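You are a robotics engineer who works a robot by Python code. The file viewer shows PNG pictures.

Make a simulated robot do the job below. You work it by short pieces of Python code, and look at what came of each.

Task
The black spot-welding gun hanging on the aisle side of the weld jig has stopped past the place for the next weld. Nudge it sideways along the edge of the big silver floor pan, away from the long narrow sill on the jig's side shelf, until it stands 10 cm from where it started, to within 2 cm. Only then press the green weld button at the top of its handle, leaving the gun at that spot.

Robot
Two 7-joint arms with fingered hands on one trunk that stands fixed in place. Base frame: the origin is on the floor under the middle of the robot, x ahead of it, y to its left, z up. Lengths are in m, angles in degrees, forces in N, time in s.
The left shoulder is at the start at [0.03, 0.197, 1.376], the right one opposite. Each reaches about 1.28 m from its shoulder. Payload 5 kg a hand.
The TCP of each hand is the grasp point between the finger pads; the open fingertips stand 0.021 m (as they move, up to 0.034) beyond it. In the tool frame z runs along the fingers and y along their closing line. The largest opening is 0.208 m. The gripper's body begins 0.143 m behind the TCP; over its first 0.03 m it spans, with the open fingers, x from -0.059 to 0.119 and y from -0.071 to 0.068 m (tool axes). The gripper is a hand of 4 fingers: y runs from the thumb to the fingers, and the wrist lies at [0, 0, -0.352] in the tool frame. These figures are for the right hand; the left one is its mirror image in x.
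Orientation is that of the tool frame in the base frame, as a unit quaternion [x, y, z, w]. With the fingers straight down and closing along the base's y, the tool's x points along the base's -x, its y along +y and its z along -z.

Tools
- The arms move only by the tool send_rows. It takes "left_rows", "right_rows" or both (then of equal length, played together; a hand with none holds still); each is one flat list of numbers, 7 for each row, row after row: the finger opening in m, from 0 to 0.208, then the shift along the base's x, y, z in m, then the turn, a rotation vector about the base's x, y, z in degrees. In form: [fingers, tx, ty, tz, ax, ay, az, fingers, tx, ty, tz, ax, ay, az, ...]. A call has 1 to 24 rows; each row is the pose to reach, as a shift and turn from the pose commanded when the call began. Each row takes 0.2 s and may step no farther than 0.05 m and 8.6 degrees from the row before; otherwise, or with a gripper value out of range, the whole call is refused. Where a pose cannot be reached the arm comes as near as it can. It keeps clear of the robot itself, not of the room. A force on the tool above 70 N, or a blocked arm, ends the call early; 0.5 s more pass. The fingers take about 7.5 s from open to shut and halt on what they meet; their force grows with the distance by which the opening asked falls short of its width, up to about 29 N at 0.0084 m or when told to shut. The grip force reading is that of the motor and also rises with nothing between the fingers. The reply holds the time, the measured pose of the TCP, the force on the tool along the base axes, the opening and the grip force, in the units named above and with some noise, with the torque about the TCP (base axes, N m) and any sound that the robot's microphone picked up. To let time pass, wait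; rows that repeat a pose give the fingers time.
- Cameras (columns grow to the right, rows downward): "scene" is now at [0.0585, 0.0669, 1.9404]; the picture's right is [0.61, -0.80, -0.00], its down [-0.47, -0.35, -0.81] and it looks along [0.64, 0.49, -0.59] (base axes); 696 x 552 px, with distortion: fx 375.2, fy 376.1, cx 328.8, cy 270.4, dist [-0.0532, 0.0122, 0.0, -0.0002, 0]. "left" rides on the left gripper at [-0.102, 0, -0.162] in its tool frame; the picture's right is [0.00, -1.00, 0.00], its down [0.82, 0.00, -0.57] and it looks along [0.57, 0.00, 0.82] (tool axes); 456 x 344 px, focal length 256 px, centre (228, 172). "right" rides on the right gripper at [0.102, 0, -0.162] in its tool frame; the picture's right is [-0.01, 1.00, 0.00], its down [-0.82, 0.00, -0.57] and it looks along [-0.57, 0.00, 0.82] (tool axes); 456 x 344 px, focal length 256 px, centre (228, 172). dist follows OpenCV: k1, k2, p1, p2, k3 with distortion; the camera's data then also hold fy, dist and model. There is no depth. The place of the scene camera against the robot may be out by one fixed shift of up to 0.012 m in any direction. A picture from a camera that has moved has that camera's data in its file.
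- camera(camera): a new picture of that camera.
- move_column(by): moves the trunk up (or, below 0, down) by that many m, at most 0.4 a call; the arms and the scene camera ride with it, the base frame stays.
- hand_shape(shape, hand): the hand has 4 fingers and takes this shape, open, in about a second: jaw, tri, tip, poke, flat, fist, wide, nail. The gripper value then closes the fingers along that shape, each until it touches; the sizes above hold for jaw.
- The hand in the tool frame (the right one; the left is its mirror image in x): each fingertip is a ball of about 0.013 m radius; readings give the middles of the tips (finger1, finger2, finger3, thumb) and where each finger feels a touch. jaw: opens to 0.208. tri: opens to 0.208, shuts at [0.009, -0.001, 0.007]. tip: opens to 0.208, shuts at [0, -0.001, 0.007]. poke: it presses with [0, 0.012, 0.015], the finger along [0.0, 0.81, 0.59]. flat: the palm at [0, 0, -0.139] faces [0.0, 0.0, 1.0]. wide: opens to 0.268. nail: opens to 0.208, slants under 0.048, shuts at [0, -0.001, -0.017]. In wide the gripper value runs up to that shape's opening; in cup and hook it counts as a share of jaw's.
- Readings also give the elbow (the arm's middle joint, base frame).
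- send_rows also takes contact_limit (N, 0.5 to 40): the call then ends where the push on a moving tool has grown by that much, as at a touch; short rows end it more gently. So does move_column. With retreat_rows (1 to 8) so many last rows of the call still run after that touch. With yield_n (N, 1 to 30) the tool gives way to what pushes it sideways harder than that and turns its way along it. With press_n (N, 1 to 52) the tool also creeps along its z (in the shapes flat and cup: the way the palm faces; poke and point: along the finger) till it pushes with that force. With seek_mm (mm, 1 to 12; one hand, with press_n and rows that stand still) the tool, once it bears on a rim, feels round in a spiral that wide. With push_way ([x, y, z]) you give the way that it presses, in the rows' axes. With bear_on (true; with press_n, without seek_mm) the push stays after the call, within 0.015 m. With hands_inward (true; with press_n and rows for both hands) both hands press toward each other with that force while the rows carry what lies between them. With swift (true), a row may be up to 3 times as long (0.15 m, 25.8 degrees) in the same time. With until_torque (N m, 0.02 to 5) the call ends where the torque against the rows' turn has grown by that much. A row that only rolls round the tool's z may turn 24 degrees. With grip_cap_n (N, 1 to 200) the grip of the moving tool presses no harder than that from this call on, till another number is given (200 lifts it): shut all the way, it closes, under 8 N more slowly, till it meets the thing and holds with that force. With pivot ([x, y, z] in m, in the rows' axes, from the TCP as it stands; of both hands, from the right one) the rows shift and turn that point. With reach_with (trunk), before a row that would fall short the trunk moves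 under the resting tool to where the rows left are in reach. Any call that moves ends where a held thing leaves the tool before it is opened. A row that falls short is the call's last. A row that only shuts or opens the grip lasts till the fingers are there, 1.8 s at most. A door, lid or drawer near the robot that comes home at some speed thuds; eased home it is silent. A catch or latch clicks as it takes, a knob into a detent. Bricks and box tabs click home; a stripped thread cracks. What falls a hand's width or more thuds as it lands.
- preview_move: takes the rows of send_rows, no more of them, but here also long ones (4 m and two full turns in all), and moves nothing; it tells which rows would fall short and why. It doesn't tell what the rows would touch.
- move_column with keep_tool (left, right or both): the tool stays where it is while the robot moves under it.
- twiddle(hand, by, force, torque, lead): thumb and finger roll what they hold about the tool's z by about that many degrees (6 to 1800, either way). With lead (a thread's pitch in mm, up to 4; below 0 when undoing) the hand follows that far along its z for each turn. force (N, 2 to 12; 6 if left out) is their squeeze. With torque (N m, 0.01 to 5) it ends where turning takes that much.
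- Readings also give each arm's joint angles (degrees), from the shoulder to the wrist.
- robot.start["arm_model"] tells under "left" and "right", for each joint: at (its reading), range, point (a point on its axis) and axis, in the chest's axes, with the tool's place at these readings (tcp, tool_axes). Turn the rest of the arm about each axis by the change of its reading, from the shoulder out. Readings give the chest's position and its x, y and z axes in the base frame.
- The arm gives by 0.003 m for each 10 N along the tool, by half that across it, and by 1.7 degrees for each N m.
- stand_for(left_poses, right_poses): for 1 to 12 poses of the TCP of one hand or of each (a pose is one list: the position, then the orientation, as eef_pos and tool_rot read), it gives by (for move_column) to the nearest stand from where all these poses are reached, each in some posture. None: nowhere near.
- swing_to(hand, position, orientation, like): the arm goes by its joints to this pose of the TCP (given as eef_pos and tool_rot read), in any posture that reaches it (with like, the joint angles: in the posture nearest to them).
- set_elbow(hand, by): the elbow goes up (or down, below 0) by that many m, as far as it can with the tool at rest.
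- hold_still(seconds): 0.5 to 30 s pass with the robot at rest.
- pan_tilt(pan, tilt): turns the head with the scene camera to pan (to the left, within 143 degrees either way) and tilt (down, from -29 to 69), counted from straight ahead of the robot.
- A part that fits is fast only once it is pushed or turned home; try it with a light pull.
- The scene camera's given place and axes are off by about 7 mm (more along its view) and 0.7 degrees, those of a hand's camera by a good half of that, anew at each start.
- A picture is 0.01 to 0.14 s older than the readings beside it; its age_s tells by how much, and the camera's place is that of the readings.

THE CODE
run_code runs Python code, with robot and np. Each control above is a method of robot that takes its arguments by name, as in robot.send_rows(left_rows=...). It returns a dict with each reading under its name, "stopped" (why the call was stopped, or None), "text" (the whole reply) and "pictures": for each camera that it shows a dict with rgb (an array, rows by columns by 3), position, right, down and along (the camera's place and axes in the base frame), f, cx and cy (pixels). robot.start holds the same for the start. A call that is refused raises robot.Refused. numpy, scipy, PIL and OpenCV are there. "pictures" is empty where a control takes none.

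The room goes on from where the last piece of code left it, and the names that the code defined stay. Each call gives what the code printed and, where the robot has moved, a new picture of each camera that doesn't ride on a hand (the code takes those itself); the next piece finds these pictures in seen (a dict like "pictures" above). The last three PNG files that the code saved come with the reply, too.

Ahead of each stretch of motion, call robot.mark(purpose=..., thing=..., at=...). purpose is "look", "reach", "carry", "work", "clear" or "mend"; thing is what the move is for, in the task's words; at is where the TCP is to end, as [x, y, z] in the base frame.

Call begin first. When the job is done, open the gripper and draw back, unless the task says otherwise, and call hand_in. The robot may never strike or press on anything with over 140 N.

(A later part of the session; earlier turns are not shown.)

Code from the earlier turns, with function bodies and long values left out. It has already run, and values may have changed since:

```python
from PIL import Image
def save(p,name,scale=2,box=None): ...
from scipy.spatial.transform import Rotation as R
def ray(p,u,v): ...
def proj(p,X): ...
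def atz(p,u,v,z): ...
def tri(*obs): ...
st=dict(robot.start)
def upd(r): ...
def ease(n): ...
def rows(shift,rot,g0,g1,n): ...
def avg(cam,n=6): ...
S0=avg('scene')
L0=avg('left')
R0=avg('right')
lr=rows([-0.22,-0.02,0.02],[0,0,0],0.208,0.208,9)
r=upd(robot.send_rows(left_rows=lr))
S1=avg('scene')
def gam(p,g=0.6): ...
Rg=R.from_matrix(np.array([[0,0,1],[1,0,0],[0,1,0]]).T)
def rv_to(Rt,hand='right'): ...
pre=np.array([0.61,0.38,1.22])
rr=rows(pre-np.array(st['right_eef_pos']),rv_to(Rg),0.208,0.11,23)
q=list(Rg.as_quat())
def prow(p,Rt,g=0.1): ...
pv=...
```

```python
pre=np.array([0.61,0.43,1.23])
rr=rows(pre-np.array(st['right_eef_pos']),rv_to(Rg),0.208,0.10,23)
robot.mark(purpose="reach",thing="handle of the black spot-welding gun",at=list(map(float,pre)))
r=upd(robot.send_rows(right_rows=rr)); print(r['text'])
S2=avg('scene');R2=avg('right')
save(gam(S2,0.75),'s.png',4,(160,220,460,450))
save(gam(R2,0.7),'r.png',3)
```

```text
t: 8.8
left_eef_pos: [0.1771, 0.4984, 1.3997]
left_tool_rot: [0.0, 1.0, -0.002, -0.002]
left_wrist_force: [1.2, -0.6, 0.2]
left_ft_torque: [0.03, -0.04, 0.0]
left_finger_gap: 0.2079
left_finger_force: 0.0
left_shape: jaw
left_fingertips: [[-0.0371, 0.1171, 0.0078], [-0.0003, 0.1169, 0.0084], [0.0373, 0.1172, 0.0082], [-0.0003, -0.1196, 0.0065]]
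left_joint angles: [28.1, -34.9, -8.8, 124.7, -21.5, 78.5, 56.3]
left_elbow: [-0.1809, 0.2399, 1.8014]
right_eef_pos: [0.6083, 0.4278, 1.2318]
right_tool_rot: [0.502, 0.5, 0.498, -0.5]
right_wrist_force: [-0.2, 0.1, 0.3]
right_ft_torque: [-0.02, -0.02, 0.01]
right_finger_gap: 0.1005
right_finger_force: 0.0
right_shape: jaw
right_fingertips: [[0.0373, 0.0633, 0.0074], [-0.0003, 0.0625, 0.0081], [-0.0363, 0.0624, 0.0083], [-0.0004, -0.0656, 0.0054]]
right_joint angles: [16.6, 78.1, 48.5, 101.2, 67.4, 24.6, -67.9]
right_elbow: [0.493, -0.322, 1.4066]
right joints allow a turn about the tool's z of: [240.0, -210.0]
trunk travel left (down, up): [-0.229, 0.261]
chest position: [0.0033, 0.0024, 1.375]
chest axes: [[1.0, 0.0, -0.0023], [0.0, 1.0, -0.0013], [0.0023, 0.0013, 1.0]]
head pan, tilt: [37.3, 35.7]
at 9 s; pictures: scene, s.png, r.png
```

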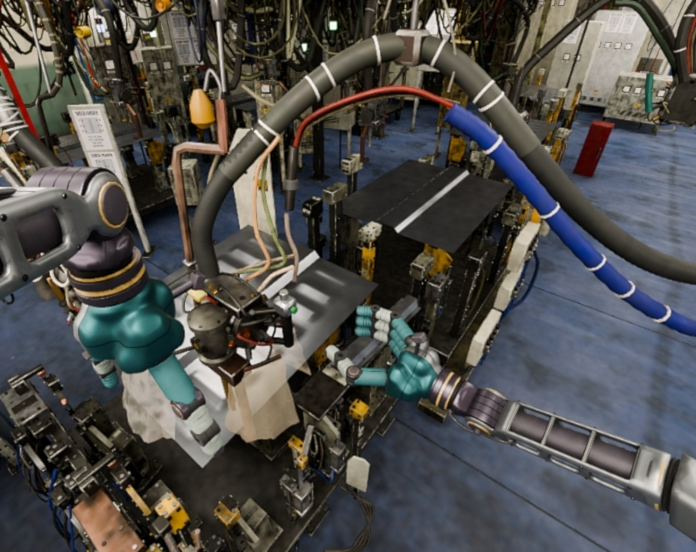

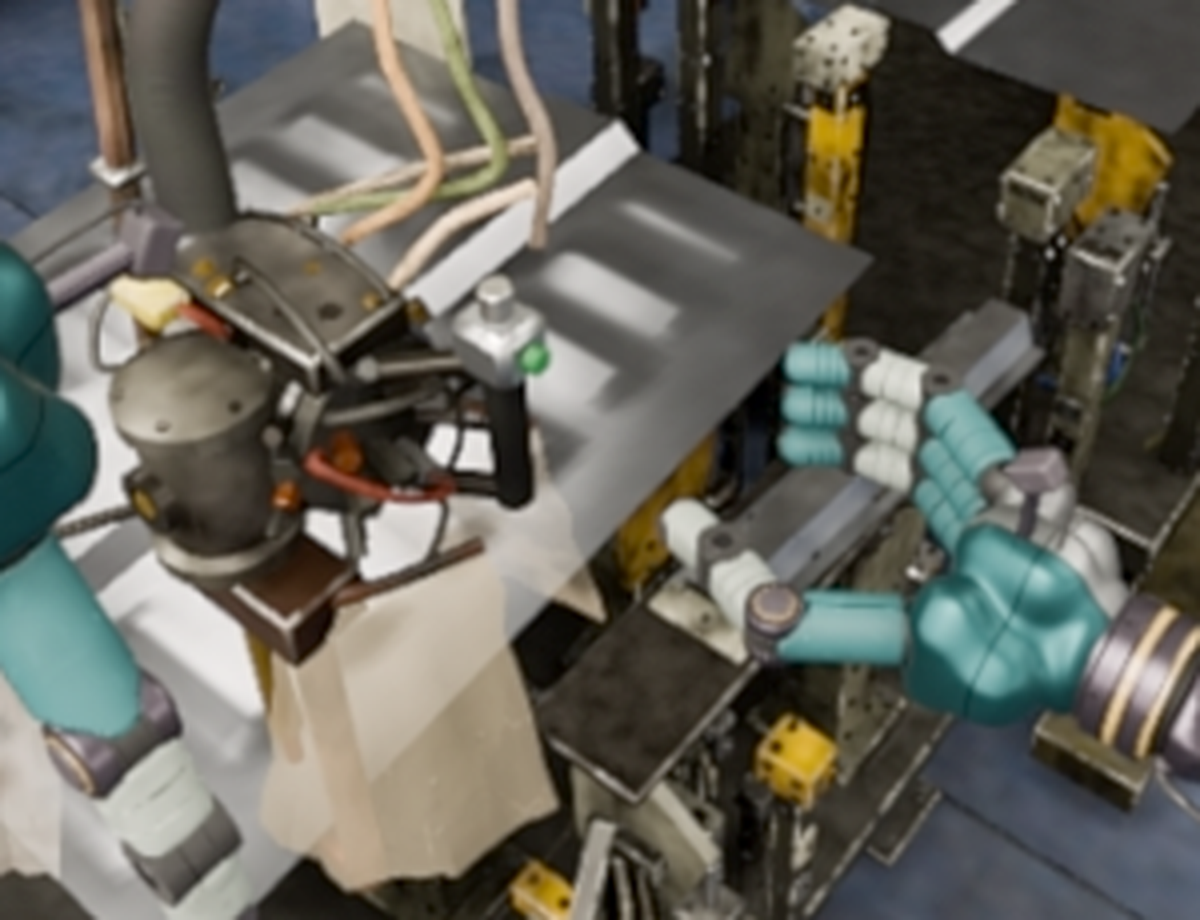

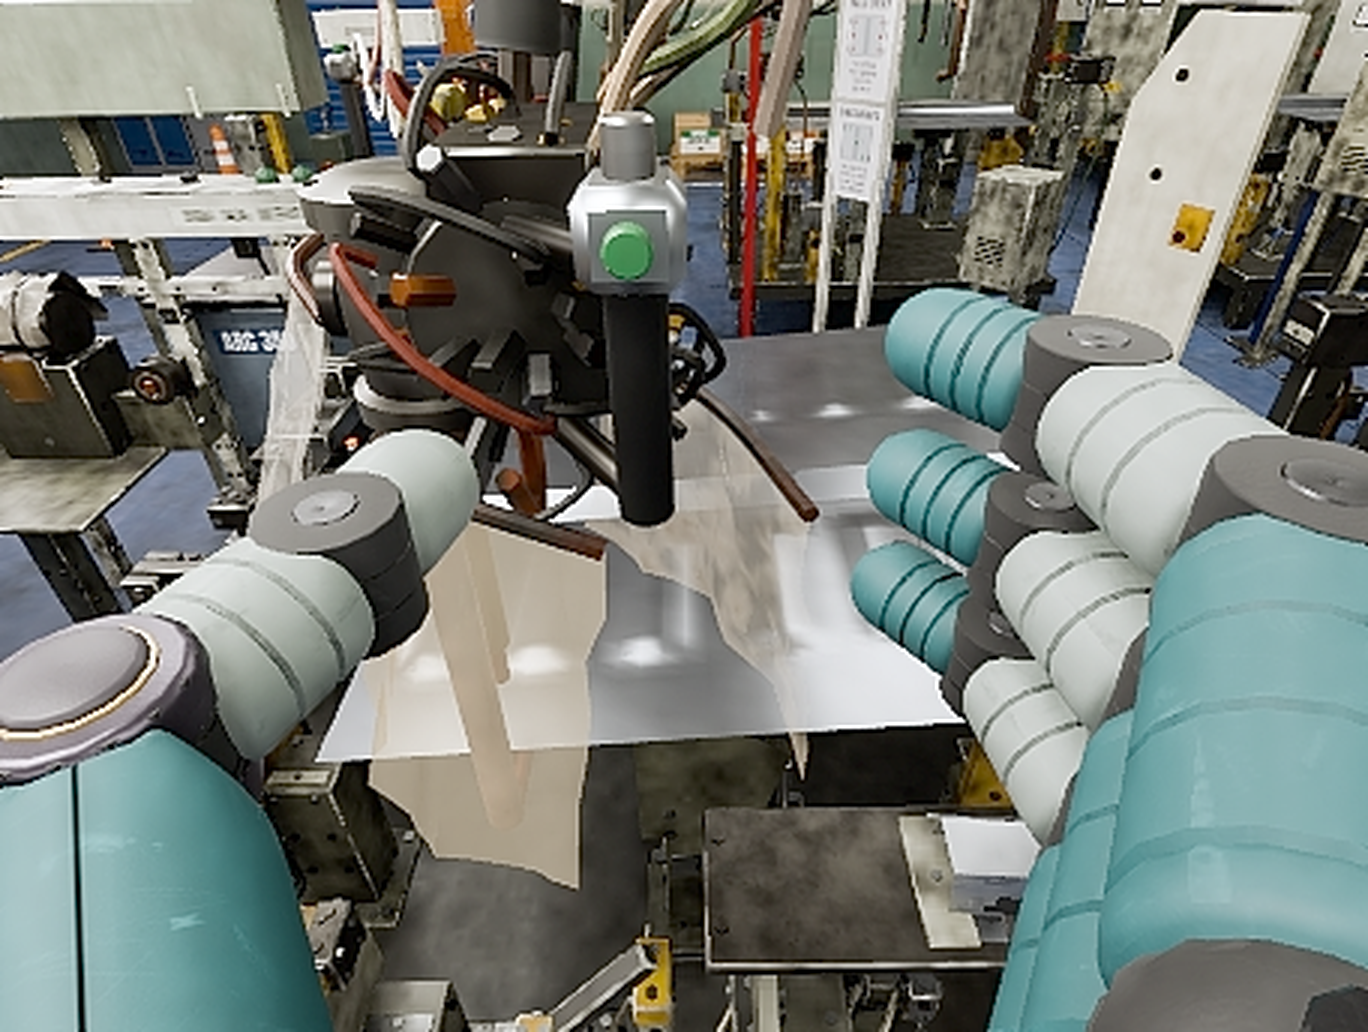

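```python
def green(p,box):
    a=np.asarray(p['rgb']).astype(float)[box[1]:box[3],box[0]:box[2]]
    m=(a[...,1]-np.maximum(a[...,0],a[...,2])>0.2*a[...,1])&(a[...,1]>35)
    ys,xs=np.nonzero(m); return xs.mean()+box[0],ys.mean()+box[1],m.sum(),(xs.min()+box[0],xs.max()+box[0],ys.min()+box[1],ys.max()+box[1])
gs=green(S2,(280,295,305,322)); gr=green(R2,(190,65,230,100)); print(gs,gr)
print('btn',tri((S2,*gs[:2]),(R2,*gr[:2])))
def s10(x,y): return 215+x/10-0.5,265+y/10-0.5
def r3(x,y): return x/3-0.5,y/3-0.5
print('knob top',tri((S2,*s10(690,268)),(R2,*r3(627,118))))
print('handle bottom',tri((S2,*s10(740,790)),(R2,*r3(647,513))))
print('handle top',tri((S2,*s10(712,480)),(R2,*r3(635,285))))
print('rod end',tri((S2,*s10(655,912)),(R2,*r3(603,549))))
print('pan corner',tri((S0,90+450/4-.5,170+1192/4-.5),(R2,*r3(317,761))))
for z in (0.787,0.8):
  a=atz(R2,*r3(317,761),z);b=atz(R2,*r3(960,721),z);print(a,b,np.degrees(np.arctan2(*(b-a)[1::-1])))
  a=atz(S0,90+450/4-.5,170+1192/4-.5,z);b=atz(S0,90+1150/4-.5,170+457/4-.5,z);print(a,b,np.degrees(np.arctan2(*(b-a)[1::-1])))
a=atz(R2,*r3(706,965),.775);b=atz(R2,*r3(1000,965),.775);print(a,b,np.degrees(np.arctan2(*(b-a)[1::-1])))
def tips(hand='right'): return R.from_quat(st[hand+'_tool_rot']).apply(st[hand+'_fingertips'])+st[hand+'_eef_pos']
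print((proj(R2,tips())+.5)*3); print((proj(S2,tips())+.5-[160,220])*4)
print({k:v for k,v in R2.items() if k!='rgb'})
save(gam(R2,0.6),'r.png',7,(130,20,290,200))
```

```text
(np.float64(292.6545454545454), np.float64(309.1636363636364), np.int64(55), (np.int64(289), np.int64(296), np.int64(305), np.int64(313))) (np.float64(208.7703180212014), np.float64(83.40989399293287), np.int64(283), (np.int64(199), np.int64(217), np.int64(73), np.int64(93)))
btn (array([0.5942, 0.602 , 1.2495]), array([0.0156, 0.0156]))
knob top (array([0.595 , 0.6342, 1.2957]), array([0.0157, 0.0157]))
handle bottom (array([0.5939, 0.6239, 1.1016]), array([0.0155, 0.0155]))
handle top (array([0.5937, 0.6284, 1.2253]), array([0.014, 0.014]))
rod end (array([0.5653, 0.6338, 1.0686]), array([0.0145, 0.0145]))
pan corner (array([0.2714, 0.7217, 0.759 ]), array([0.0111, 0.0111]))
[0.2887 0.6865 0.787 ] [0.8501 0.7238 0.787 ] 3.7983485967619113
[0.2697 0.7183 0.787 ] [1.3828 0.7724 0.787 ] 2.7823755453319605
[0.2963 0.6765 0.8   ] [0.8443 0.7129 0.8   ] 3.7983485967619424
[0.2674 0.711  0.8   ] [1.3679 0.7645 0.8   ] 2.7823755453319583
[0.6181 0.5234 0.775 ] [0.8204 0.522  0.775 ] -0.408093332453454
[[963.8059 318.9004]
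 [930.3291 460.0989]
 [907.3694 569.5457]
 [427.6108 469.0481]]
[[798.352  400.6101]
 [794.1462 442.7245]
 [791.4083 481.0427]
 [680.5273 564.0354]]
{'position': array([0.6086, 0.2665, 1.3328]), 'right': array([ 1.    , -0.0027, -0.0096]), 'down': array([-0.0095, -0.5742, -0.8186]), 'along': array([-0.0033,  0.8187, -0.5742]), 'f': 256.1, 'cx': 228.0, 'cy': 172.0, 'age_s': 0.029}
at 9 s; pictures: r.png
```

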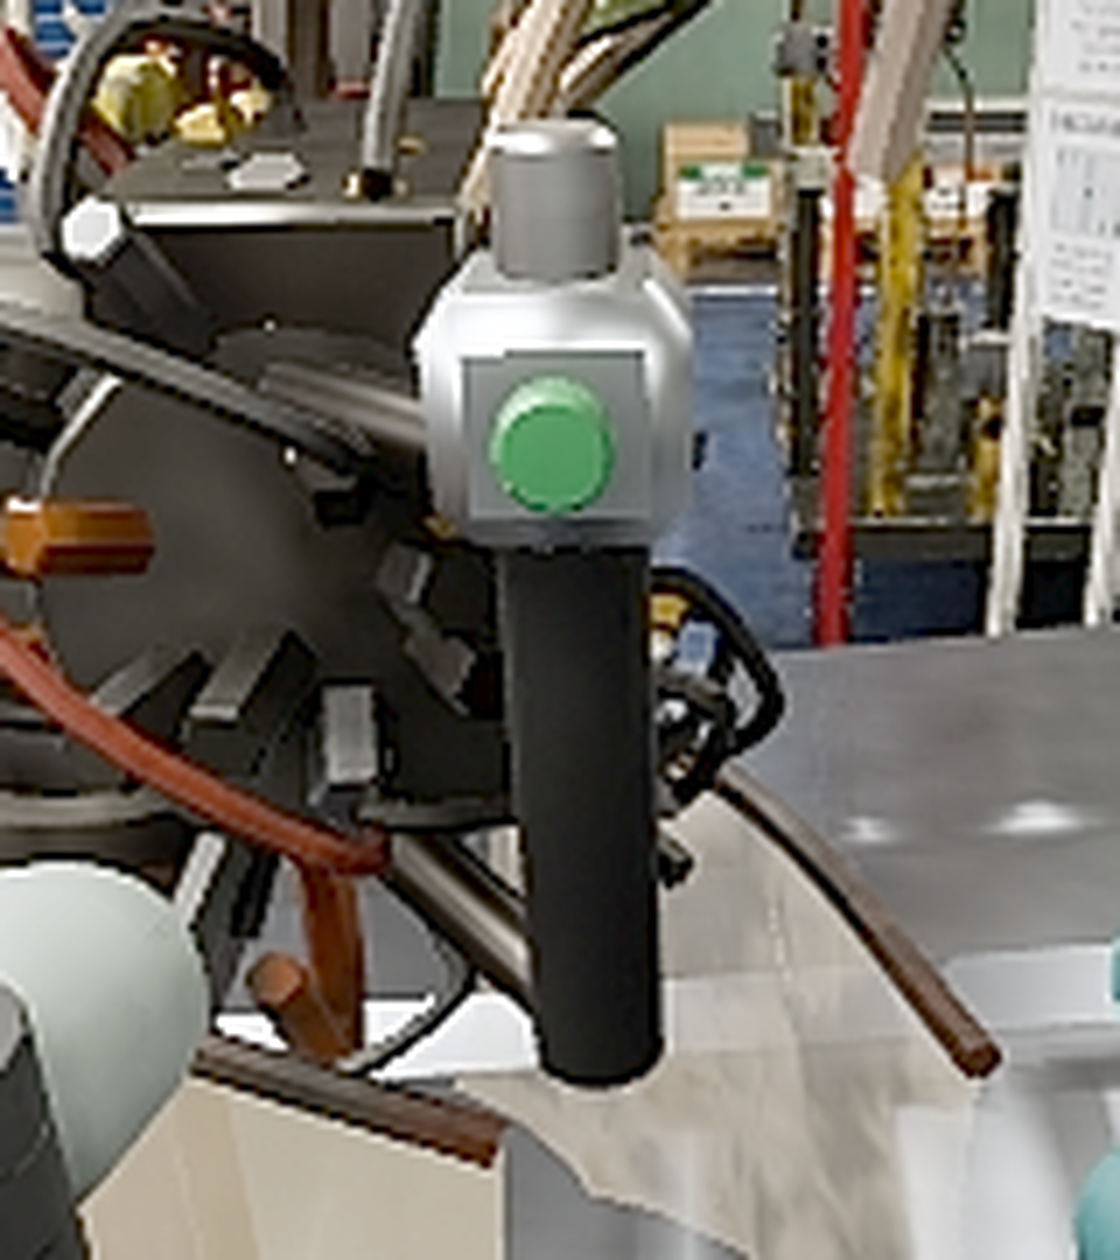

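```python
from PIL import ImageDraw
def tips_of(s,hand): return R.from_quat(s[hand+'_tool_rot']).apply(s[hand+'_fingertips'])+s[hand+'_eef_pos']
st2=dict(st)
def tile(p,X,half=24,sc=8,rad=0.013):
    u,v=proj(p,X)[0]; x0,y0=int(round(u))-half,int(round(v))-half
    im=Image.fromarray(gam(p,0.75)['rgb']).crop((x0,y0,x0+2*half,y0+2*half)).resize((2*half*sc,)*2,Image.BICUBIC)
    d=ImageDraw.Draw(im)
    w=X-p['position'];w/=np.linalg.norm(w);a=np.cross(w,[0,0,1.]);a/=np.linalg.norm(a);b=np.cross(w,a)
    t=np.linspace(0,2*np.pi,25)
    c=(proj(p,X+rad*(np.outer(np.cos(t),a)+np.outer(np.sin(t),b)))+.5-[x0,y0])*sc
    d.line([tuple(k) for k in c],fill=(255,0,0))
    d.text((3,3),f"{x0},{y0}",fill=(255,255,0))
    return im
def sheet(ts,name,cols=4):
    w=ts[0].width;n=len(ts);im=Image.new('RGB',(w*cols,w*((n+cols-1)//cols)))
    for i,t in enumerate(ts): im.paste(t,((i%cols)*w,(i//cols)*w))
    im.save(name)
cal=[(S0,tips_of(robot.start,'left')[2]),(S0,tips_of(robot.start,'left')[3]),(S0,tips_of(robot.start,'right')[0]),(S0,tips_of(robot.start,'right')[3]),
     (S2,tips_of(st2,'left')[2]),(S2,tips_of(st2,'left')[3]),(S2,tips_of(st2,'right')[0]),(S2,tips_of(st2,'right')[3])]
sheet([tile(p,X) for p,X in cal],'c.png')
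sheet([tile(R2,X,half=32,sc=6) for X in tips_of(st2,'right')],'c2.png')
```

```text
at 9 s; pictures: c.png, c2.png
```

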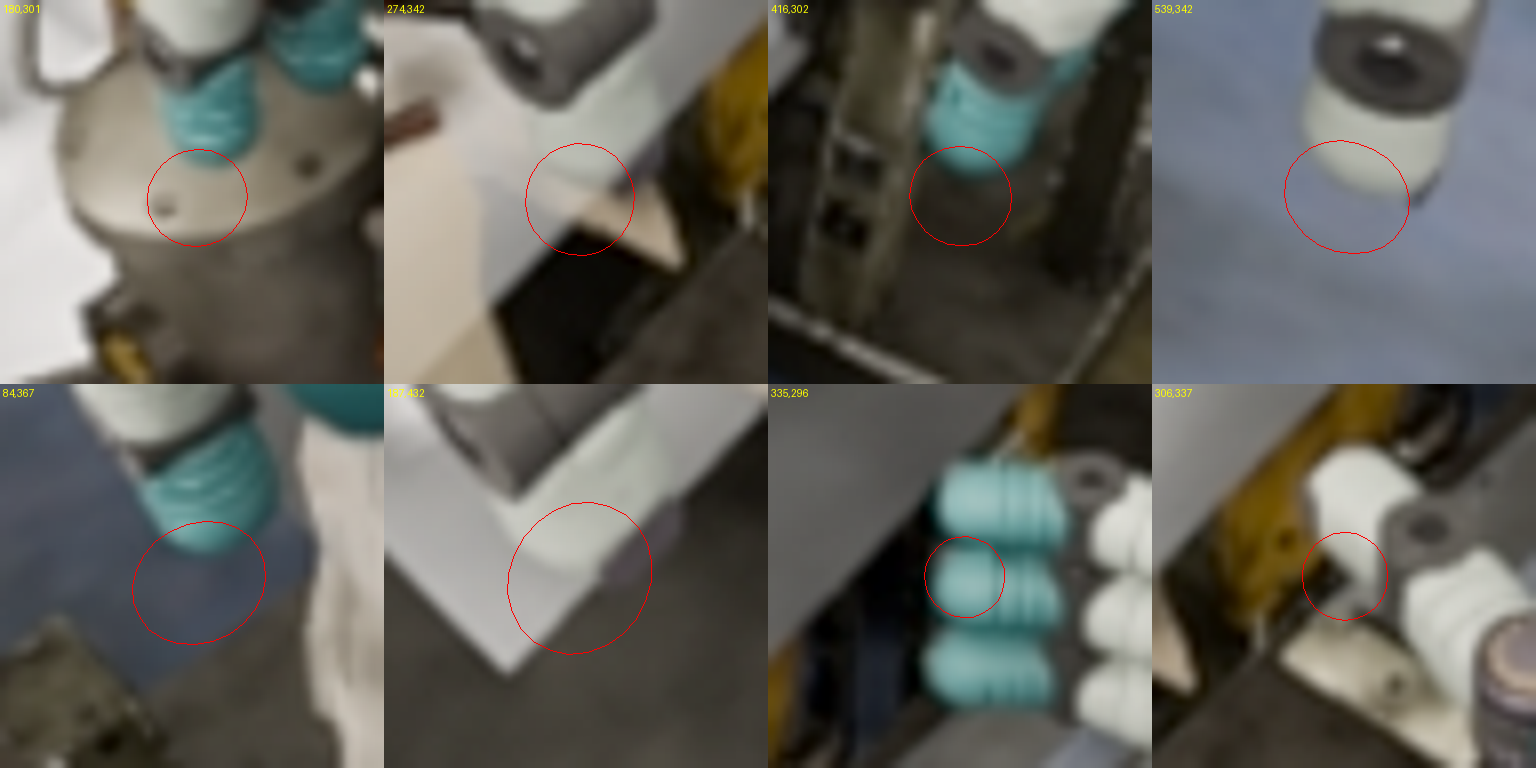

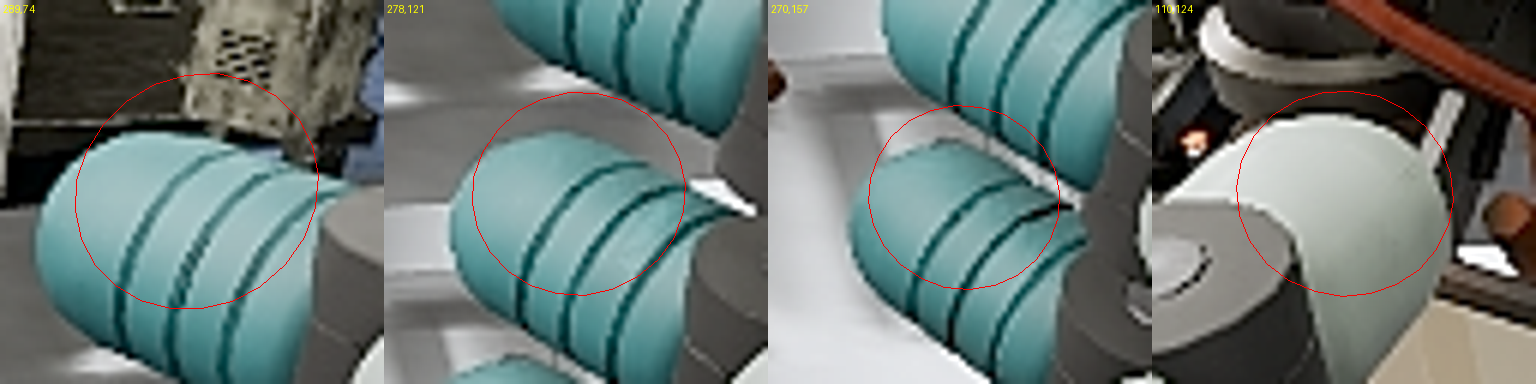

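```python
from scipy.optimize import least_squares
def corr(p,c):
    A=np.array([p['right'],p['down'],p['along']]).T
    A2=A@R.from_rotvec(c[3:]).as_matrix()
    q=dict(p);q['position']=p['position']+A@c[:3];q['right'],q['down'],q['along']=A2.T
    return q
offS=np.array([(12,-81),(12,-70),(15,-71),(35,-62),(9,-92),(5,-82),(11,-75),(8,-88)])/8
offR=np.array([(-38,55),(-22,39),(-19,36),(-4,25)])/6
known=[('s',p,X,proj(p,X)[0]+o,0.8) for (p,X),o in zip(cal,offS)]+[('r',R2,X,proj(R2,X)[0]+o,1.5) for X,o in zip(tips_of(st2,'right'),offR)]
def s4(x,y): return 90+x/4-.5,170+y/4-.5
def r25(x,y): return x/2.5-.5,y/2.5-.5
feat={'btn':[('s',S2,gs[:2]),('r',R2,gr[:2])],
'knob':[('s',S2,s10(690,268)),('r',R2,r3(627,118))],
'hbot':[('s',S2,s10(740,790)),('r',R2,r3(647,510))],
'rod':[('s',S2,s10(655,912)),('r',R2,r3(603,549))],
'pan':[('s',S0,s4(450,1192)),('r',R2,r3(317,761)),('l',L0,r25(400,222))],
'sh1':[('s',S0,s4(915,997)),('r',R0,r25(965,18)),('r',R2,r3(706,965))],
'sh2':[('s',S0,s4(815,920)),('r',R0,r25(1087,18)),('r',R2,r3(705,811))],
'sill':[('s',S0,s4(1020,862)),('r',R0,r25(928,183)),('r',R2,r3(930,947))],
'hole':[('s',S0,s4(514,607)),('l',L0,r25(114,165))],
'brown':[('s',S0,s4(568,828)),('l',L0,r25(342,162))]}
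names=list(feat)
def solve():
    names=list(feat)
    X0=np.array([tri(*[(p,*uv) for _,p,uv in feat[n]])[0] for n in names])
    def res(x):
        C={'s':x[:6],'r':x[6:12],'l':x[12:18]};Xs=x[18:].reshape(-1,3);o=[]
        for c,p,X,uv,sg in known: o+=list((proj(corr(p,C[c]),X)[0]-uv)/sg)
        for n,X in zip(names,Xs):
            for c,p,uv in feat[n]: o+=list((proj(corr(p,C[c]),X)[0]-np.array(uv))/0.7)
        o+=list(x[:3]/0.01)+list(x[3:6]/np.radians(.7))
        for k in (6,12): o+=list(x[k:k+3]/0.004)+list(x[k+3:k+6]/np.radians(.45))
        return np.array(o)
    s=least_squares(res,np.r_[np.zeros(18),X0.ravel()],x_scale=0.01)
    C={'s':s.x[:6],'r':s.x[6:12],'l':s.x[12:18]}
    for k,v in C.items(): print(k,v[:3],np.degrees(v[3:]))
    F=dict(zip(names,s.x[18:].reshape(-1,3)))
    sd=np.sqrt(np.diag(np.linalg.inv(s.jac.T@s.jac)))[18:].reshape(-1,3)
    for n,d in zip(names,sd): print(n,F[n],d)
    print('rms',np.sqrt(np.mean(s.fun**2)),np.abs(s.fun).max())
    return C,F
C,F=solve()
Sc=corr(S2,C['s']);Rc=corr(R2,C['r'])
z=F['pan'][2]
a=atz(Rc,*r3(317,761),z);b=atz(Rc,*r3(960,721),z);print(a,b,np.degrees(np.arctan2(*(b-a)[1::-1])))
a=atz(Sc,*s4(450,1192),z);b=atz(Sc,*s4(1150,457),z);print(a,b,np.degrees(np.arctan2(*(b-a)[1::-1])))
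def aty(p,u,v,y):
    o,d=ray(p,u,v); return o+d*(y-o[1])/d[1]
def r7(x,y): return 130+x/7-.5,20+y/7-.5
yh=(F['knob'][1]+F['hbot'][1])/2
print('handle',aty(Rc,*r7(518,780),yh),aty(Rc,*r7(656,780),yh),'head under',aty(Rc,*r7(570,548),yh-0.022))
print('btn face',aty(Rc,*r7(553,457),F['btn'][1]-0.004),aty(Rc,*r7(492,457),F['btn'][1]-0.004),aty(Rc,*r7(613,457),F['btn'][1]-0.004))
```

```text
s [0.0019 0.004  0.0073] [-1.2322 -0.4297 -0.2355]
r [ 0.0022 -0.006  -0.0046] [-0.4631 -0.0487  0.0623]
l [-0.0002  0.001  -0.0013] [0.0685 0.2399 0.0306]
btn [0.5863 0.5976 1.2431] [0.0011 0.0028 0.0016]
knob [0.5868 0.6272 1.2898] [0.0011 0.0027 0.0014]
hbot [0.5869 0.6274 1.0881] [0.0013 0.0036 0.0031]
rod [0.558  0.6389 1.0513] [0.0014 0.0036 0.0035]
pan [0.2538 0.729  0.729 ] [0.0027 0.004  0.0067]
sh1 [0.6212 0.5483 0.7141] [0.0019 0.0043 0.0099]
sh2 [0.6216 0.671  0.7284] [0.0018 0.0058 0.0096]
sill [0.7972 0.5621 0.711 ] [0.0047 0.0063 0.0135]
hole [0.4337 0.719  1.2436] [0.0021 0.0041 0.0046]
brown [0.4023 0.6693 1.0888] [0.002  0.0033 0.0051]
rms 0.5905916064534168 2.0596468003619606
[0.2535 0.7292 0.729 ] [0.8785 0.7698 0.729 ] 3.7185822799003914
[0.2534 0.728  0.729 ] [1.3814 0.7817 0.729 ] 2.725589325929527
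handle [0.5718 0.6273 1.1616] [0.6024 0.6273 1.1612] head under [0.5875 0.6053 1.2216]
btn face [0.586  0.5936 1.2424] [0.575  0.5936 1.2425] [0.5969 0.5936 1.2423]
at 9 s; pictures: none, as the robot has not moved
```

```python
cmd=pre.copy()
g=np.array([0.588,0.625,1.153])
robot.mark(purpose="reach",thing="handle of the black spot-welding gun",at=list(map(float,g)))
n=12; d=g-cmd; rr=[]
for i,s in enumerate(ease(n)):
    sz=(1-np.cos(np.pi*min(1,(i+1)/(n-2))))/2
    rr+=[float(0.10-0.035*s),float(d[0]*sz),float(d[1]*s),float(d[2]*sz),0,0,0]
r=upd(robot.send_rows(right_rows=rr)); cmd=g.copy()
def show(r): print(r['stopped'],{k:v for k,v in r.items() if k.startswith('right') or k=='t' or 'sound' in k})
show(r)
S3=avg('scene');R3=avg('right')
save(gam(S3,0.75),'s.png',5,(180,240,420,420))
save(gam(R3,0.7),'r.png',3)
print((proj(corr(R3,C['r']),np.array([F['btn'],F['hbot'],[0.587,0.6273,1.153]]))+.5)*3)
```

```text
None {'t': 11.6, 'right_eef_pos': [0.5874, 0.6218, 1.1555], 'right_tool_rot': [-0.501, -0.5, -0.495, 0.503], 'right_wrist_force': [3.3, -3.7, 5.1], 'right_ft_torque': [0.03, 0.18, 0.2], 'right_finger_gap': 0.0643, 'right_finger_force': 0.0, 'right_shape': 'jaw', 'right_fingertips': [[0.0371, 0.046, 0.0079], [-0.0004, 0.046, 0.0087], [-0.0369, 0.0462, 0.0084], [0.0002, -0.0458, 0.0054]], 'right_touch': [None, None, None, [-0.0091, -0.0579, 0.0116]], 'right_joint angles': [0.3, 96.3, 50.8, 81.0, 69.8, 20.5, -73.7], 'right_elbow': [0.5042, -0.1405, 1.3109], "right joints allow a turn about the tool's z of": [250.0, -190.0]}
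[[663.5584 130.1594]
 [683.0787 662.6483]
 [679.6903 489.2585]]
at 12 s; pictures: scene, s.png, r.png
```

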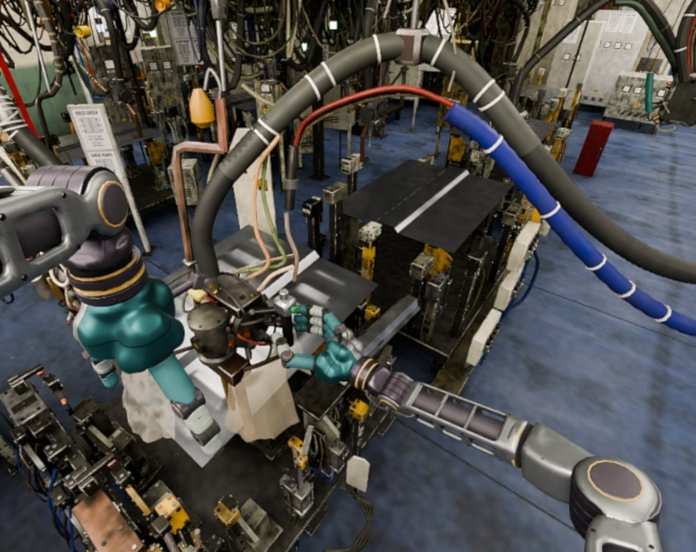

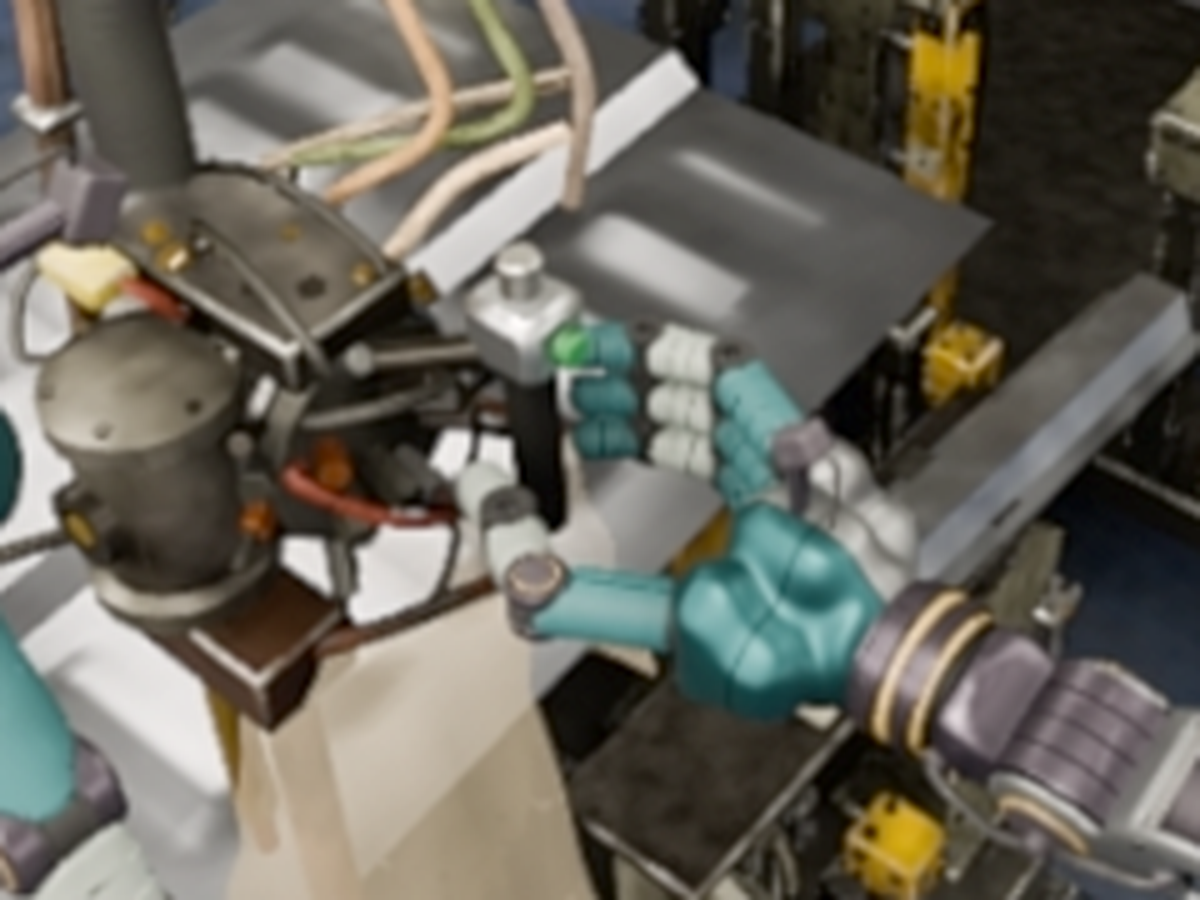

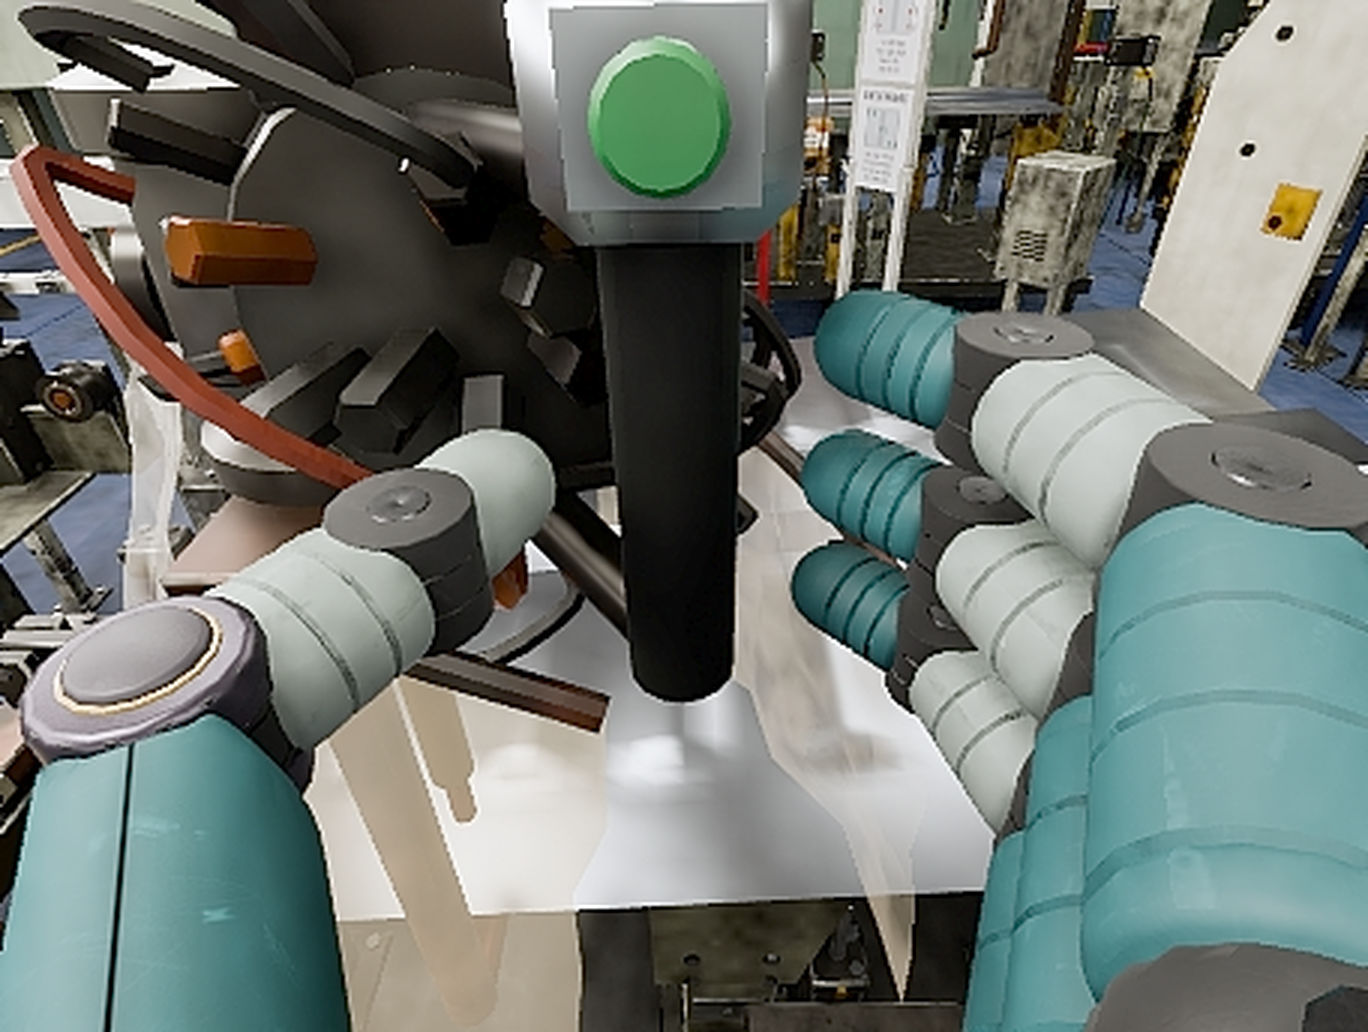

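```python
print(green(S3,(280,295,297,322)),gs)
feat['btnface']=[('r',R2,r7(553,457)),('r',R3,r3(659,122))]
feat['rod'].append(('r',R3,r3(604,714)))
C,F=solve()
robot.mark(purpose="reach",thing="handle of the black spot-welding gun",at=list(map(float,cmd)))
r=upd(robot.send_rows(right_rows=[0.032,0,0,0,0,0,0, 0.018,0,0,0,0,0,0])); show(r)
S4=avg('scene');R4=avg('right')
save(gam(R4,0.7),'r.png',3)
```

```text
(np.float64(292.8833333333333), np.float64(308.93333333333334), np.int64(60), (np.int64(289), np.int64(296), np.int64(304), np.int64(313))) (np.float64(292.6545454545454), np.float64(309.1636363636364), np.int64(55), (np.int64(289), np.int64(296), np.int64(305), np.int64(313)))
s [0.0016 0.0038 0.0074] [-1.246  -0.4122 -0.2451]
r [ 0.0023 -0.006  -0.0049] [-0.4697 -0.0795  0.044 ]
l [-0.0001  0.0011 -0.0013] [0.063  0.2628 0.0352]
btn [0.5862 0.5974 1.2431] [0.0011 0.0027 0.0016]
knob [0.5867 0.627  1.2899] [0.0011 0.0027 0.0014]
hbot [0.5868 0.6271 1.0882] [0.0013 0.0035 0.0031]
rod [0.5582 0.6384 1.0512] [0.0009 0.0029 0.0034]
pan [0.2537 0.7284 0.7293] [0.0026 0.004  0.0066]
sh1 [0.6212 0.548  0.7141] [0.0019 0.0043 0.0099]
sh2 [0.6215 0.6706 0.7285] [0.0018 0.0057 0.0096]
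sill [0.7972 0.5619 0.7109] [0.0047 0.0063 0.0135]
hole [0.4336 0.7187 1.2437] [0.002  0.0041 0.0046]
brown [0.4022 0.669  1.089 ] [0.0019 0.0032 0.0051]
btnface [0.5864 0.5787 1.2471] [0.0008 0.007  0.0015]
rms 0.5812128394475158 2.031857094956422
None {'t': 13.3, 'right_eef_pos': [0.586, 0.6221, 1.1548], 'right_tool_rot': [0.502, 0.5, 0.499, -0.5], 'right_wrist_force': [0.0, -5.7, 1.7], 'right_mean force': [-1.06, -2.8, 2.83], 'right_ft_torque': [-0.06, 0.04, 0.08], 'right_finger_gap': 0.0377, 'right_finger_force': 28.9, 'right_shape': 'jaw', 'right_fingertips': [[0.0364, 0.0293, 0.0072], [-0.0007, 0.0293, 0.0069], [-0.0368, 0.0289, 0.0067], [-0.0003, -0.0245, 0.0017]], 'right_touch': [[0.0376, 0.0174, 0.0073], [-0.0004, 0.0177, 0.0081], [-0.0367, 0.0189, 0.0069], [0.0002, -0.0124, 0.005]], 'right_joint angles': [0.8, 96.7, 51.4, 81.4, 70.1, 19.7, -74.9], 'right_elbow': [0.5005, -0.1414, 1.3076], "right joints allow a turn about the tool's z of": [250.0, -190.0]}
at 13 s; pictures: scene, r.png
```

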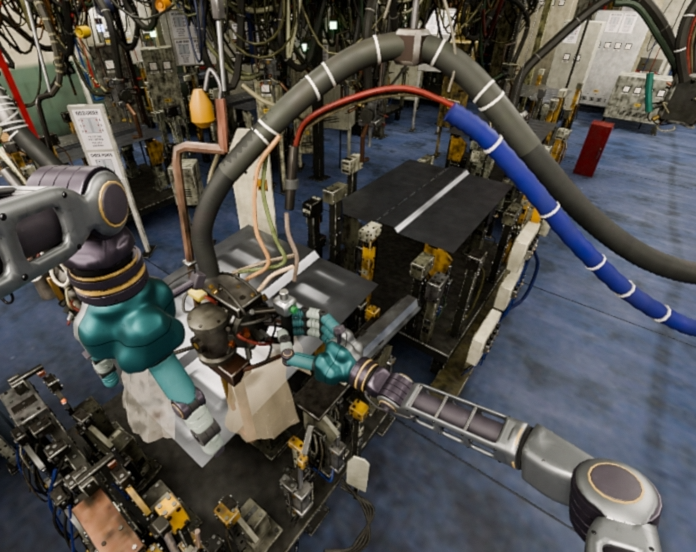

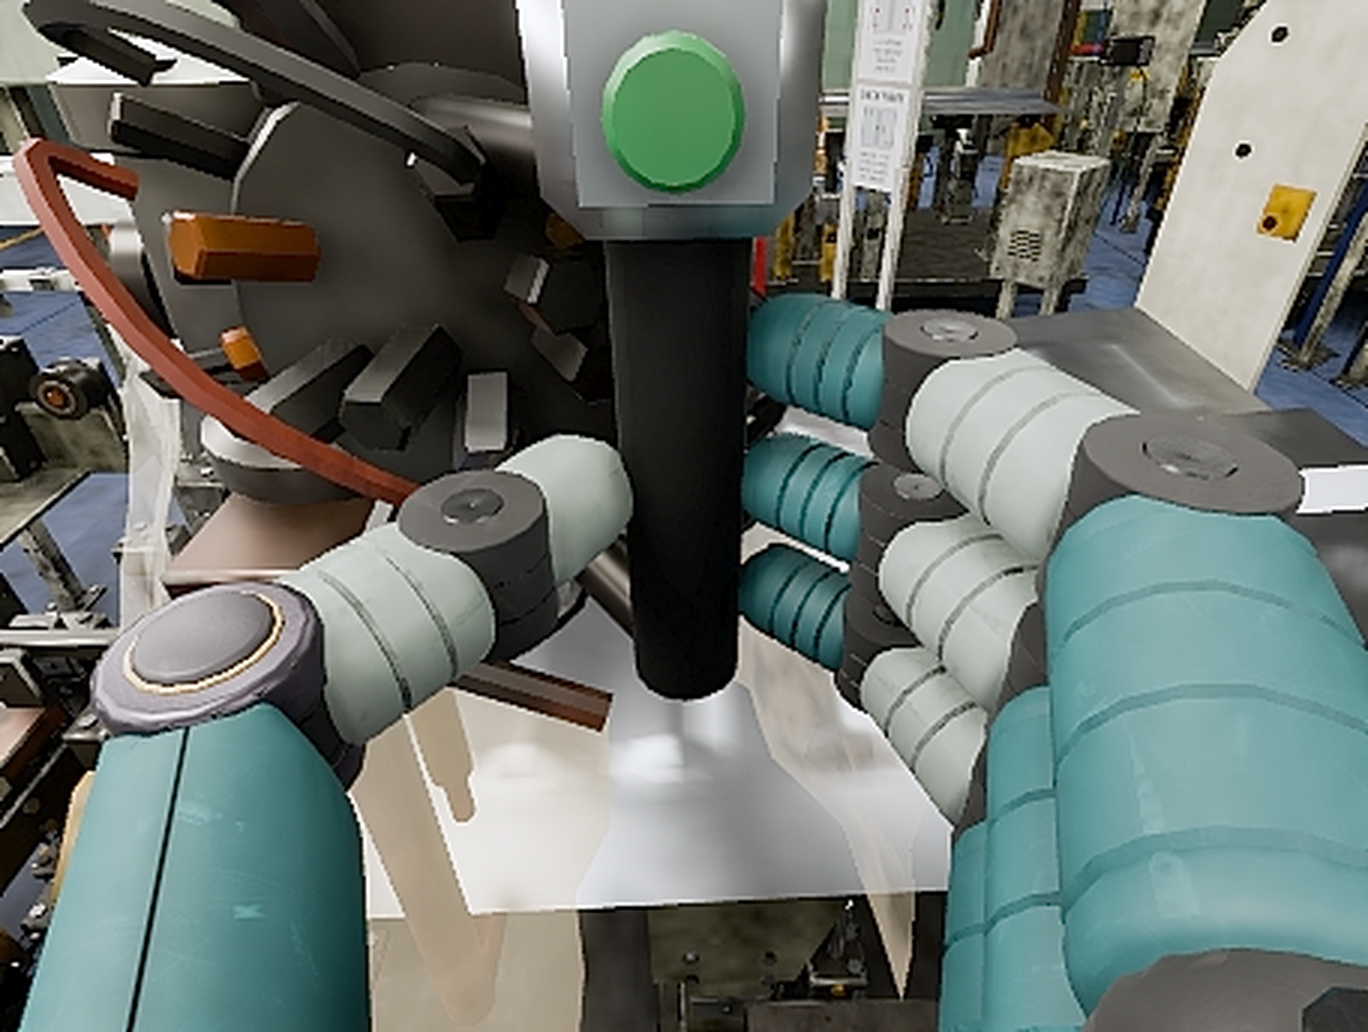

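```python
grip0=np.array(st['right_eef_pos'])
robot.mark(purpose="work",thing="black spot-welding gun",at=list(map(float,cmd+[-0.1,0,0])))
d=np.array([-0.05,-0.001,0])
r=upd(robot.send_rows(right_rows=rows(d,[0,0,0],0.018,0.018,10),contact_limit=35)); show(r); cmd=cmd+d
S5=avg('scene');R5=avg('right')
save(gam(S5,0.75),'s.png',5,(180,240,420,420))
save(gam(R5,0.7),'r.png',3)
```

```text
None {'t': 16.2, 'right_eef_pos': [0.5369, 0.6215, 1.1551], 'right_tool_rot': [0.503, 0.498, 0.5, -0.499], 'right_wrist_force': [4.6, -3.4, 3.5], 'right_ft_torque': [0.04, -0.03, -0.06], 'right_finger_gap': 0.0332, 'right_finger_force': 28.7, 'right_shape': 'jaw', 'right_fingertips': [[0.0364, 0.0303, 0.0074], [-0.0005, 0.0302, 0.0078], [-0.0365, 0.0301, 0.0079], [-0.0002, -0.0238, 0.0031]], 'right_touch': [[0.0367, 0.0196, 0.0093], [0.0001, 0.0201, 0.0094], [-0.0371, 0.0196, 0.0091], [0.0003, -0.0117, 0.0061]], 'right_joint angles': [7.1, 104.2, 60.3, 88.8, 73.7, 9.0, -89.5], 'right_elbow': [0.4897, -0.1701, 1.2375], "right joints allow a turn about the tool's z of": [260.0, -220.0]}
at 16 s; pictures: scene, s.png, r.png
```

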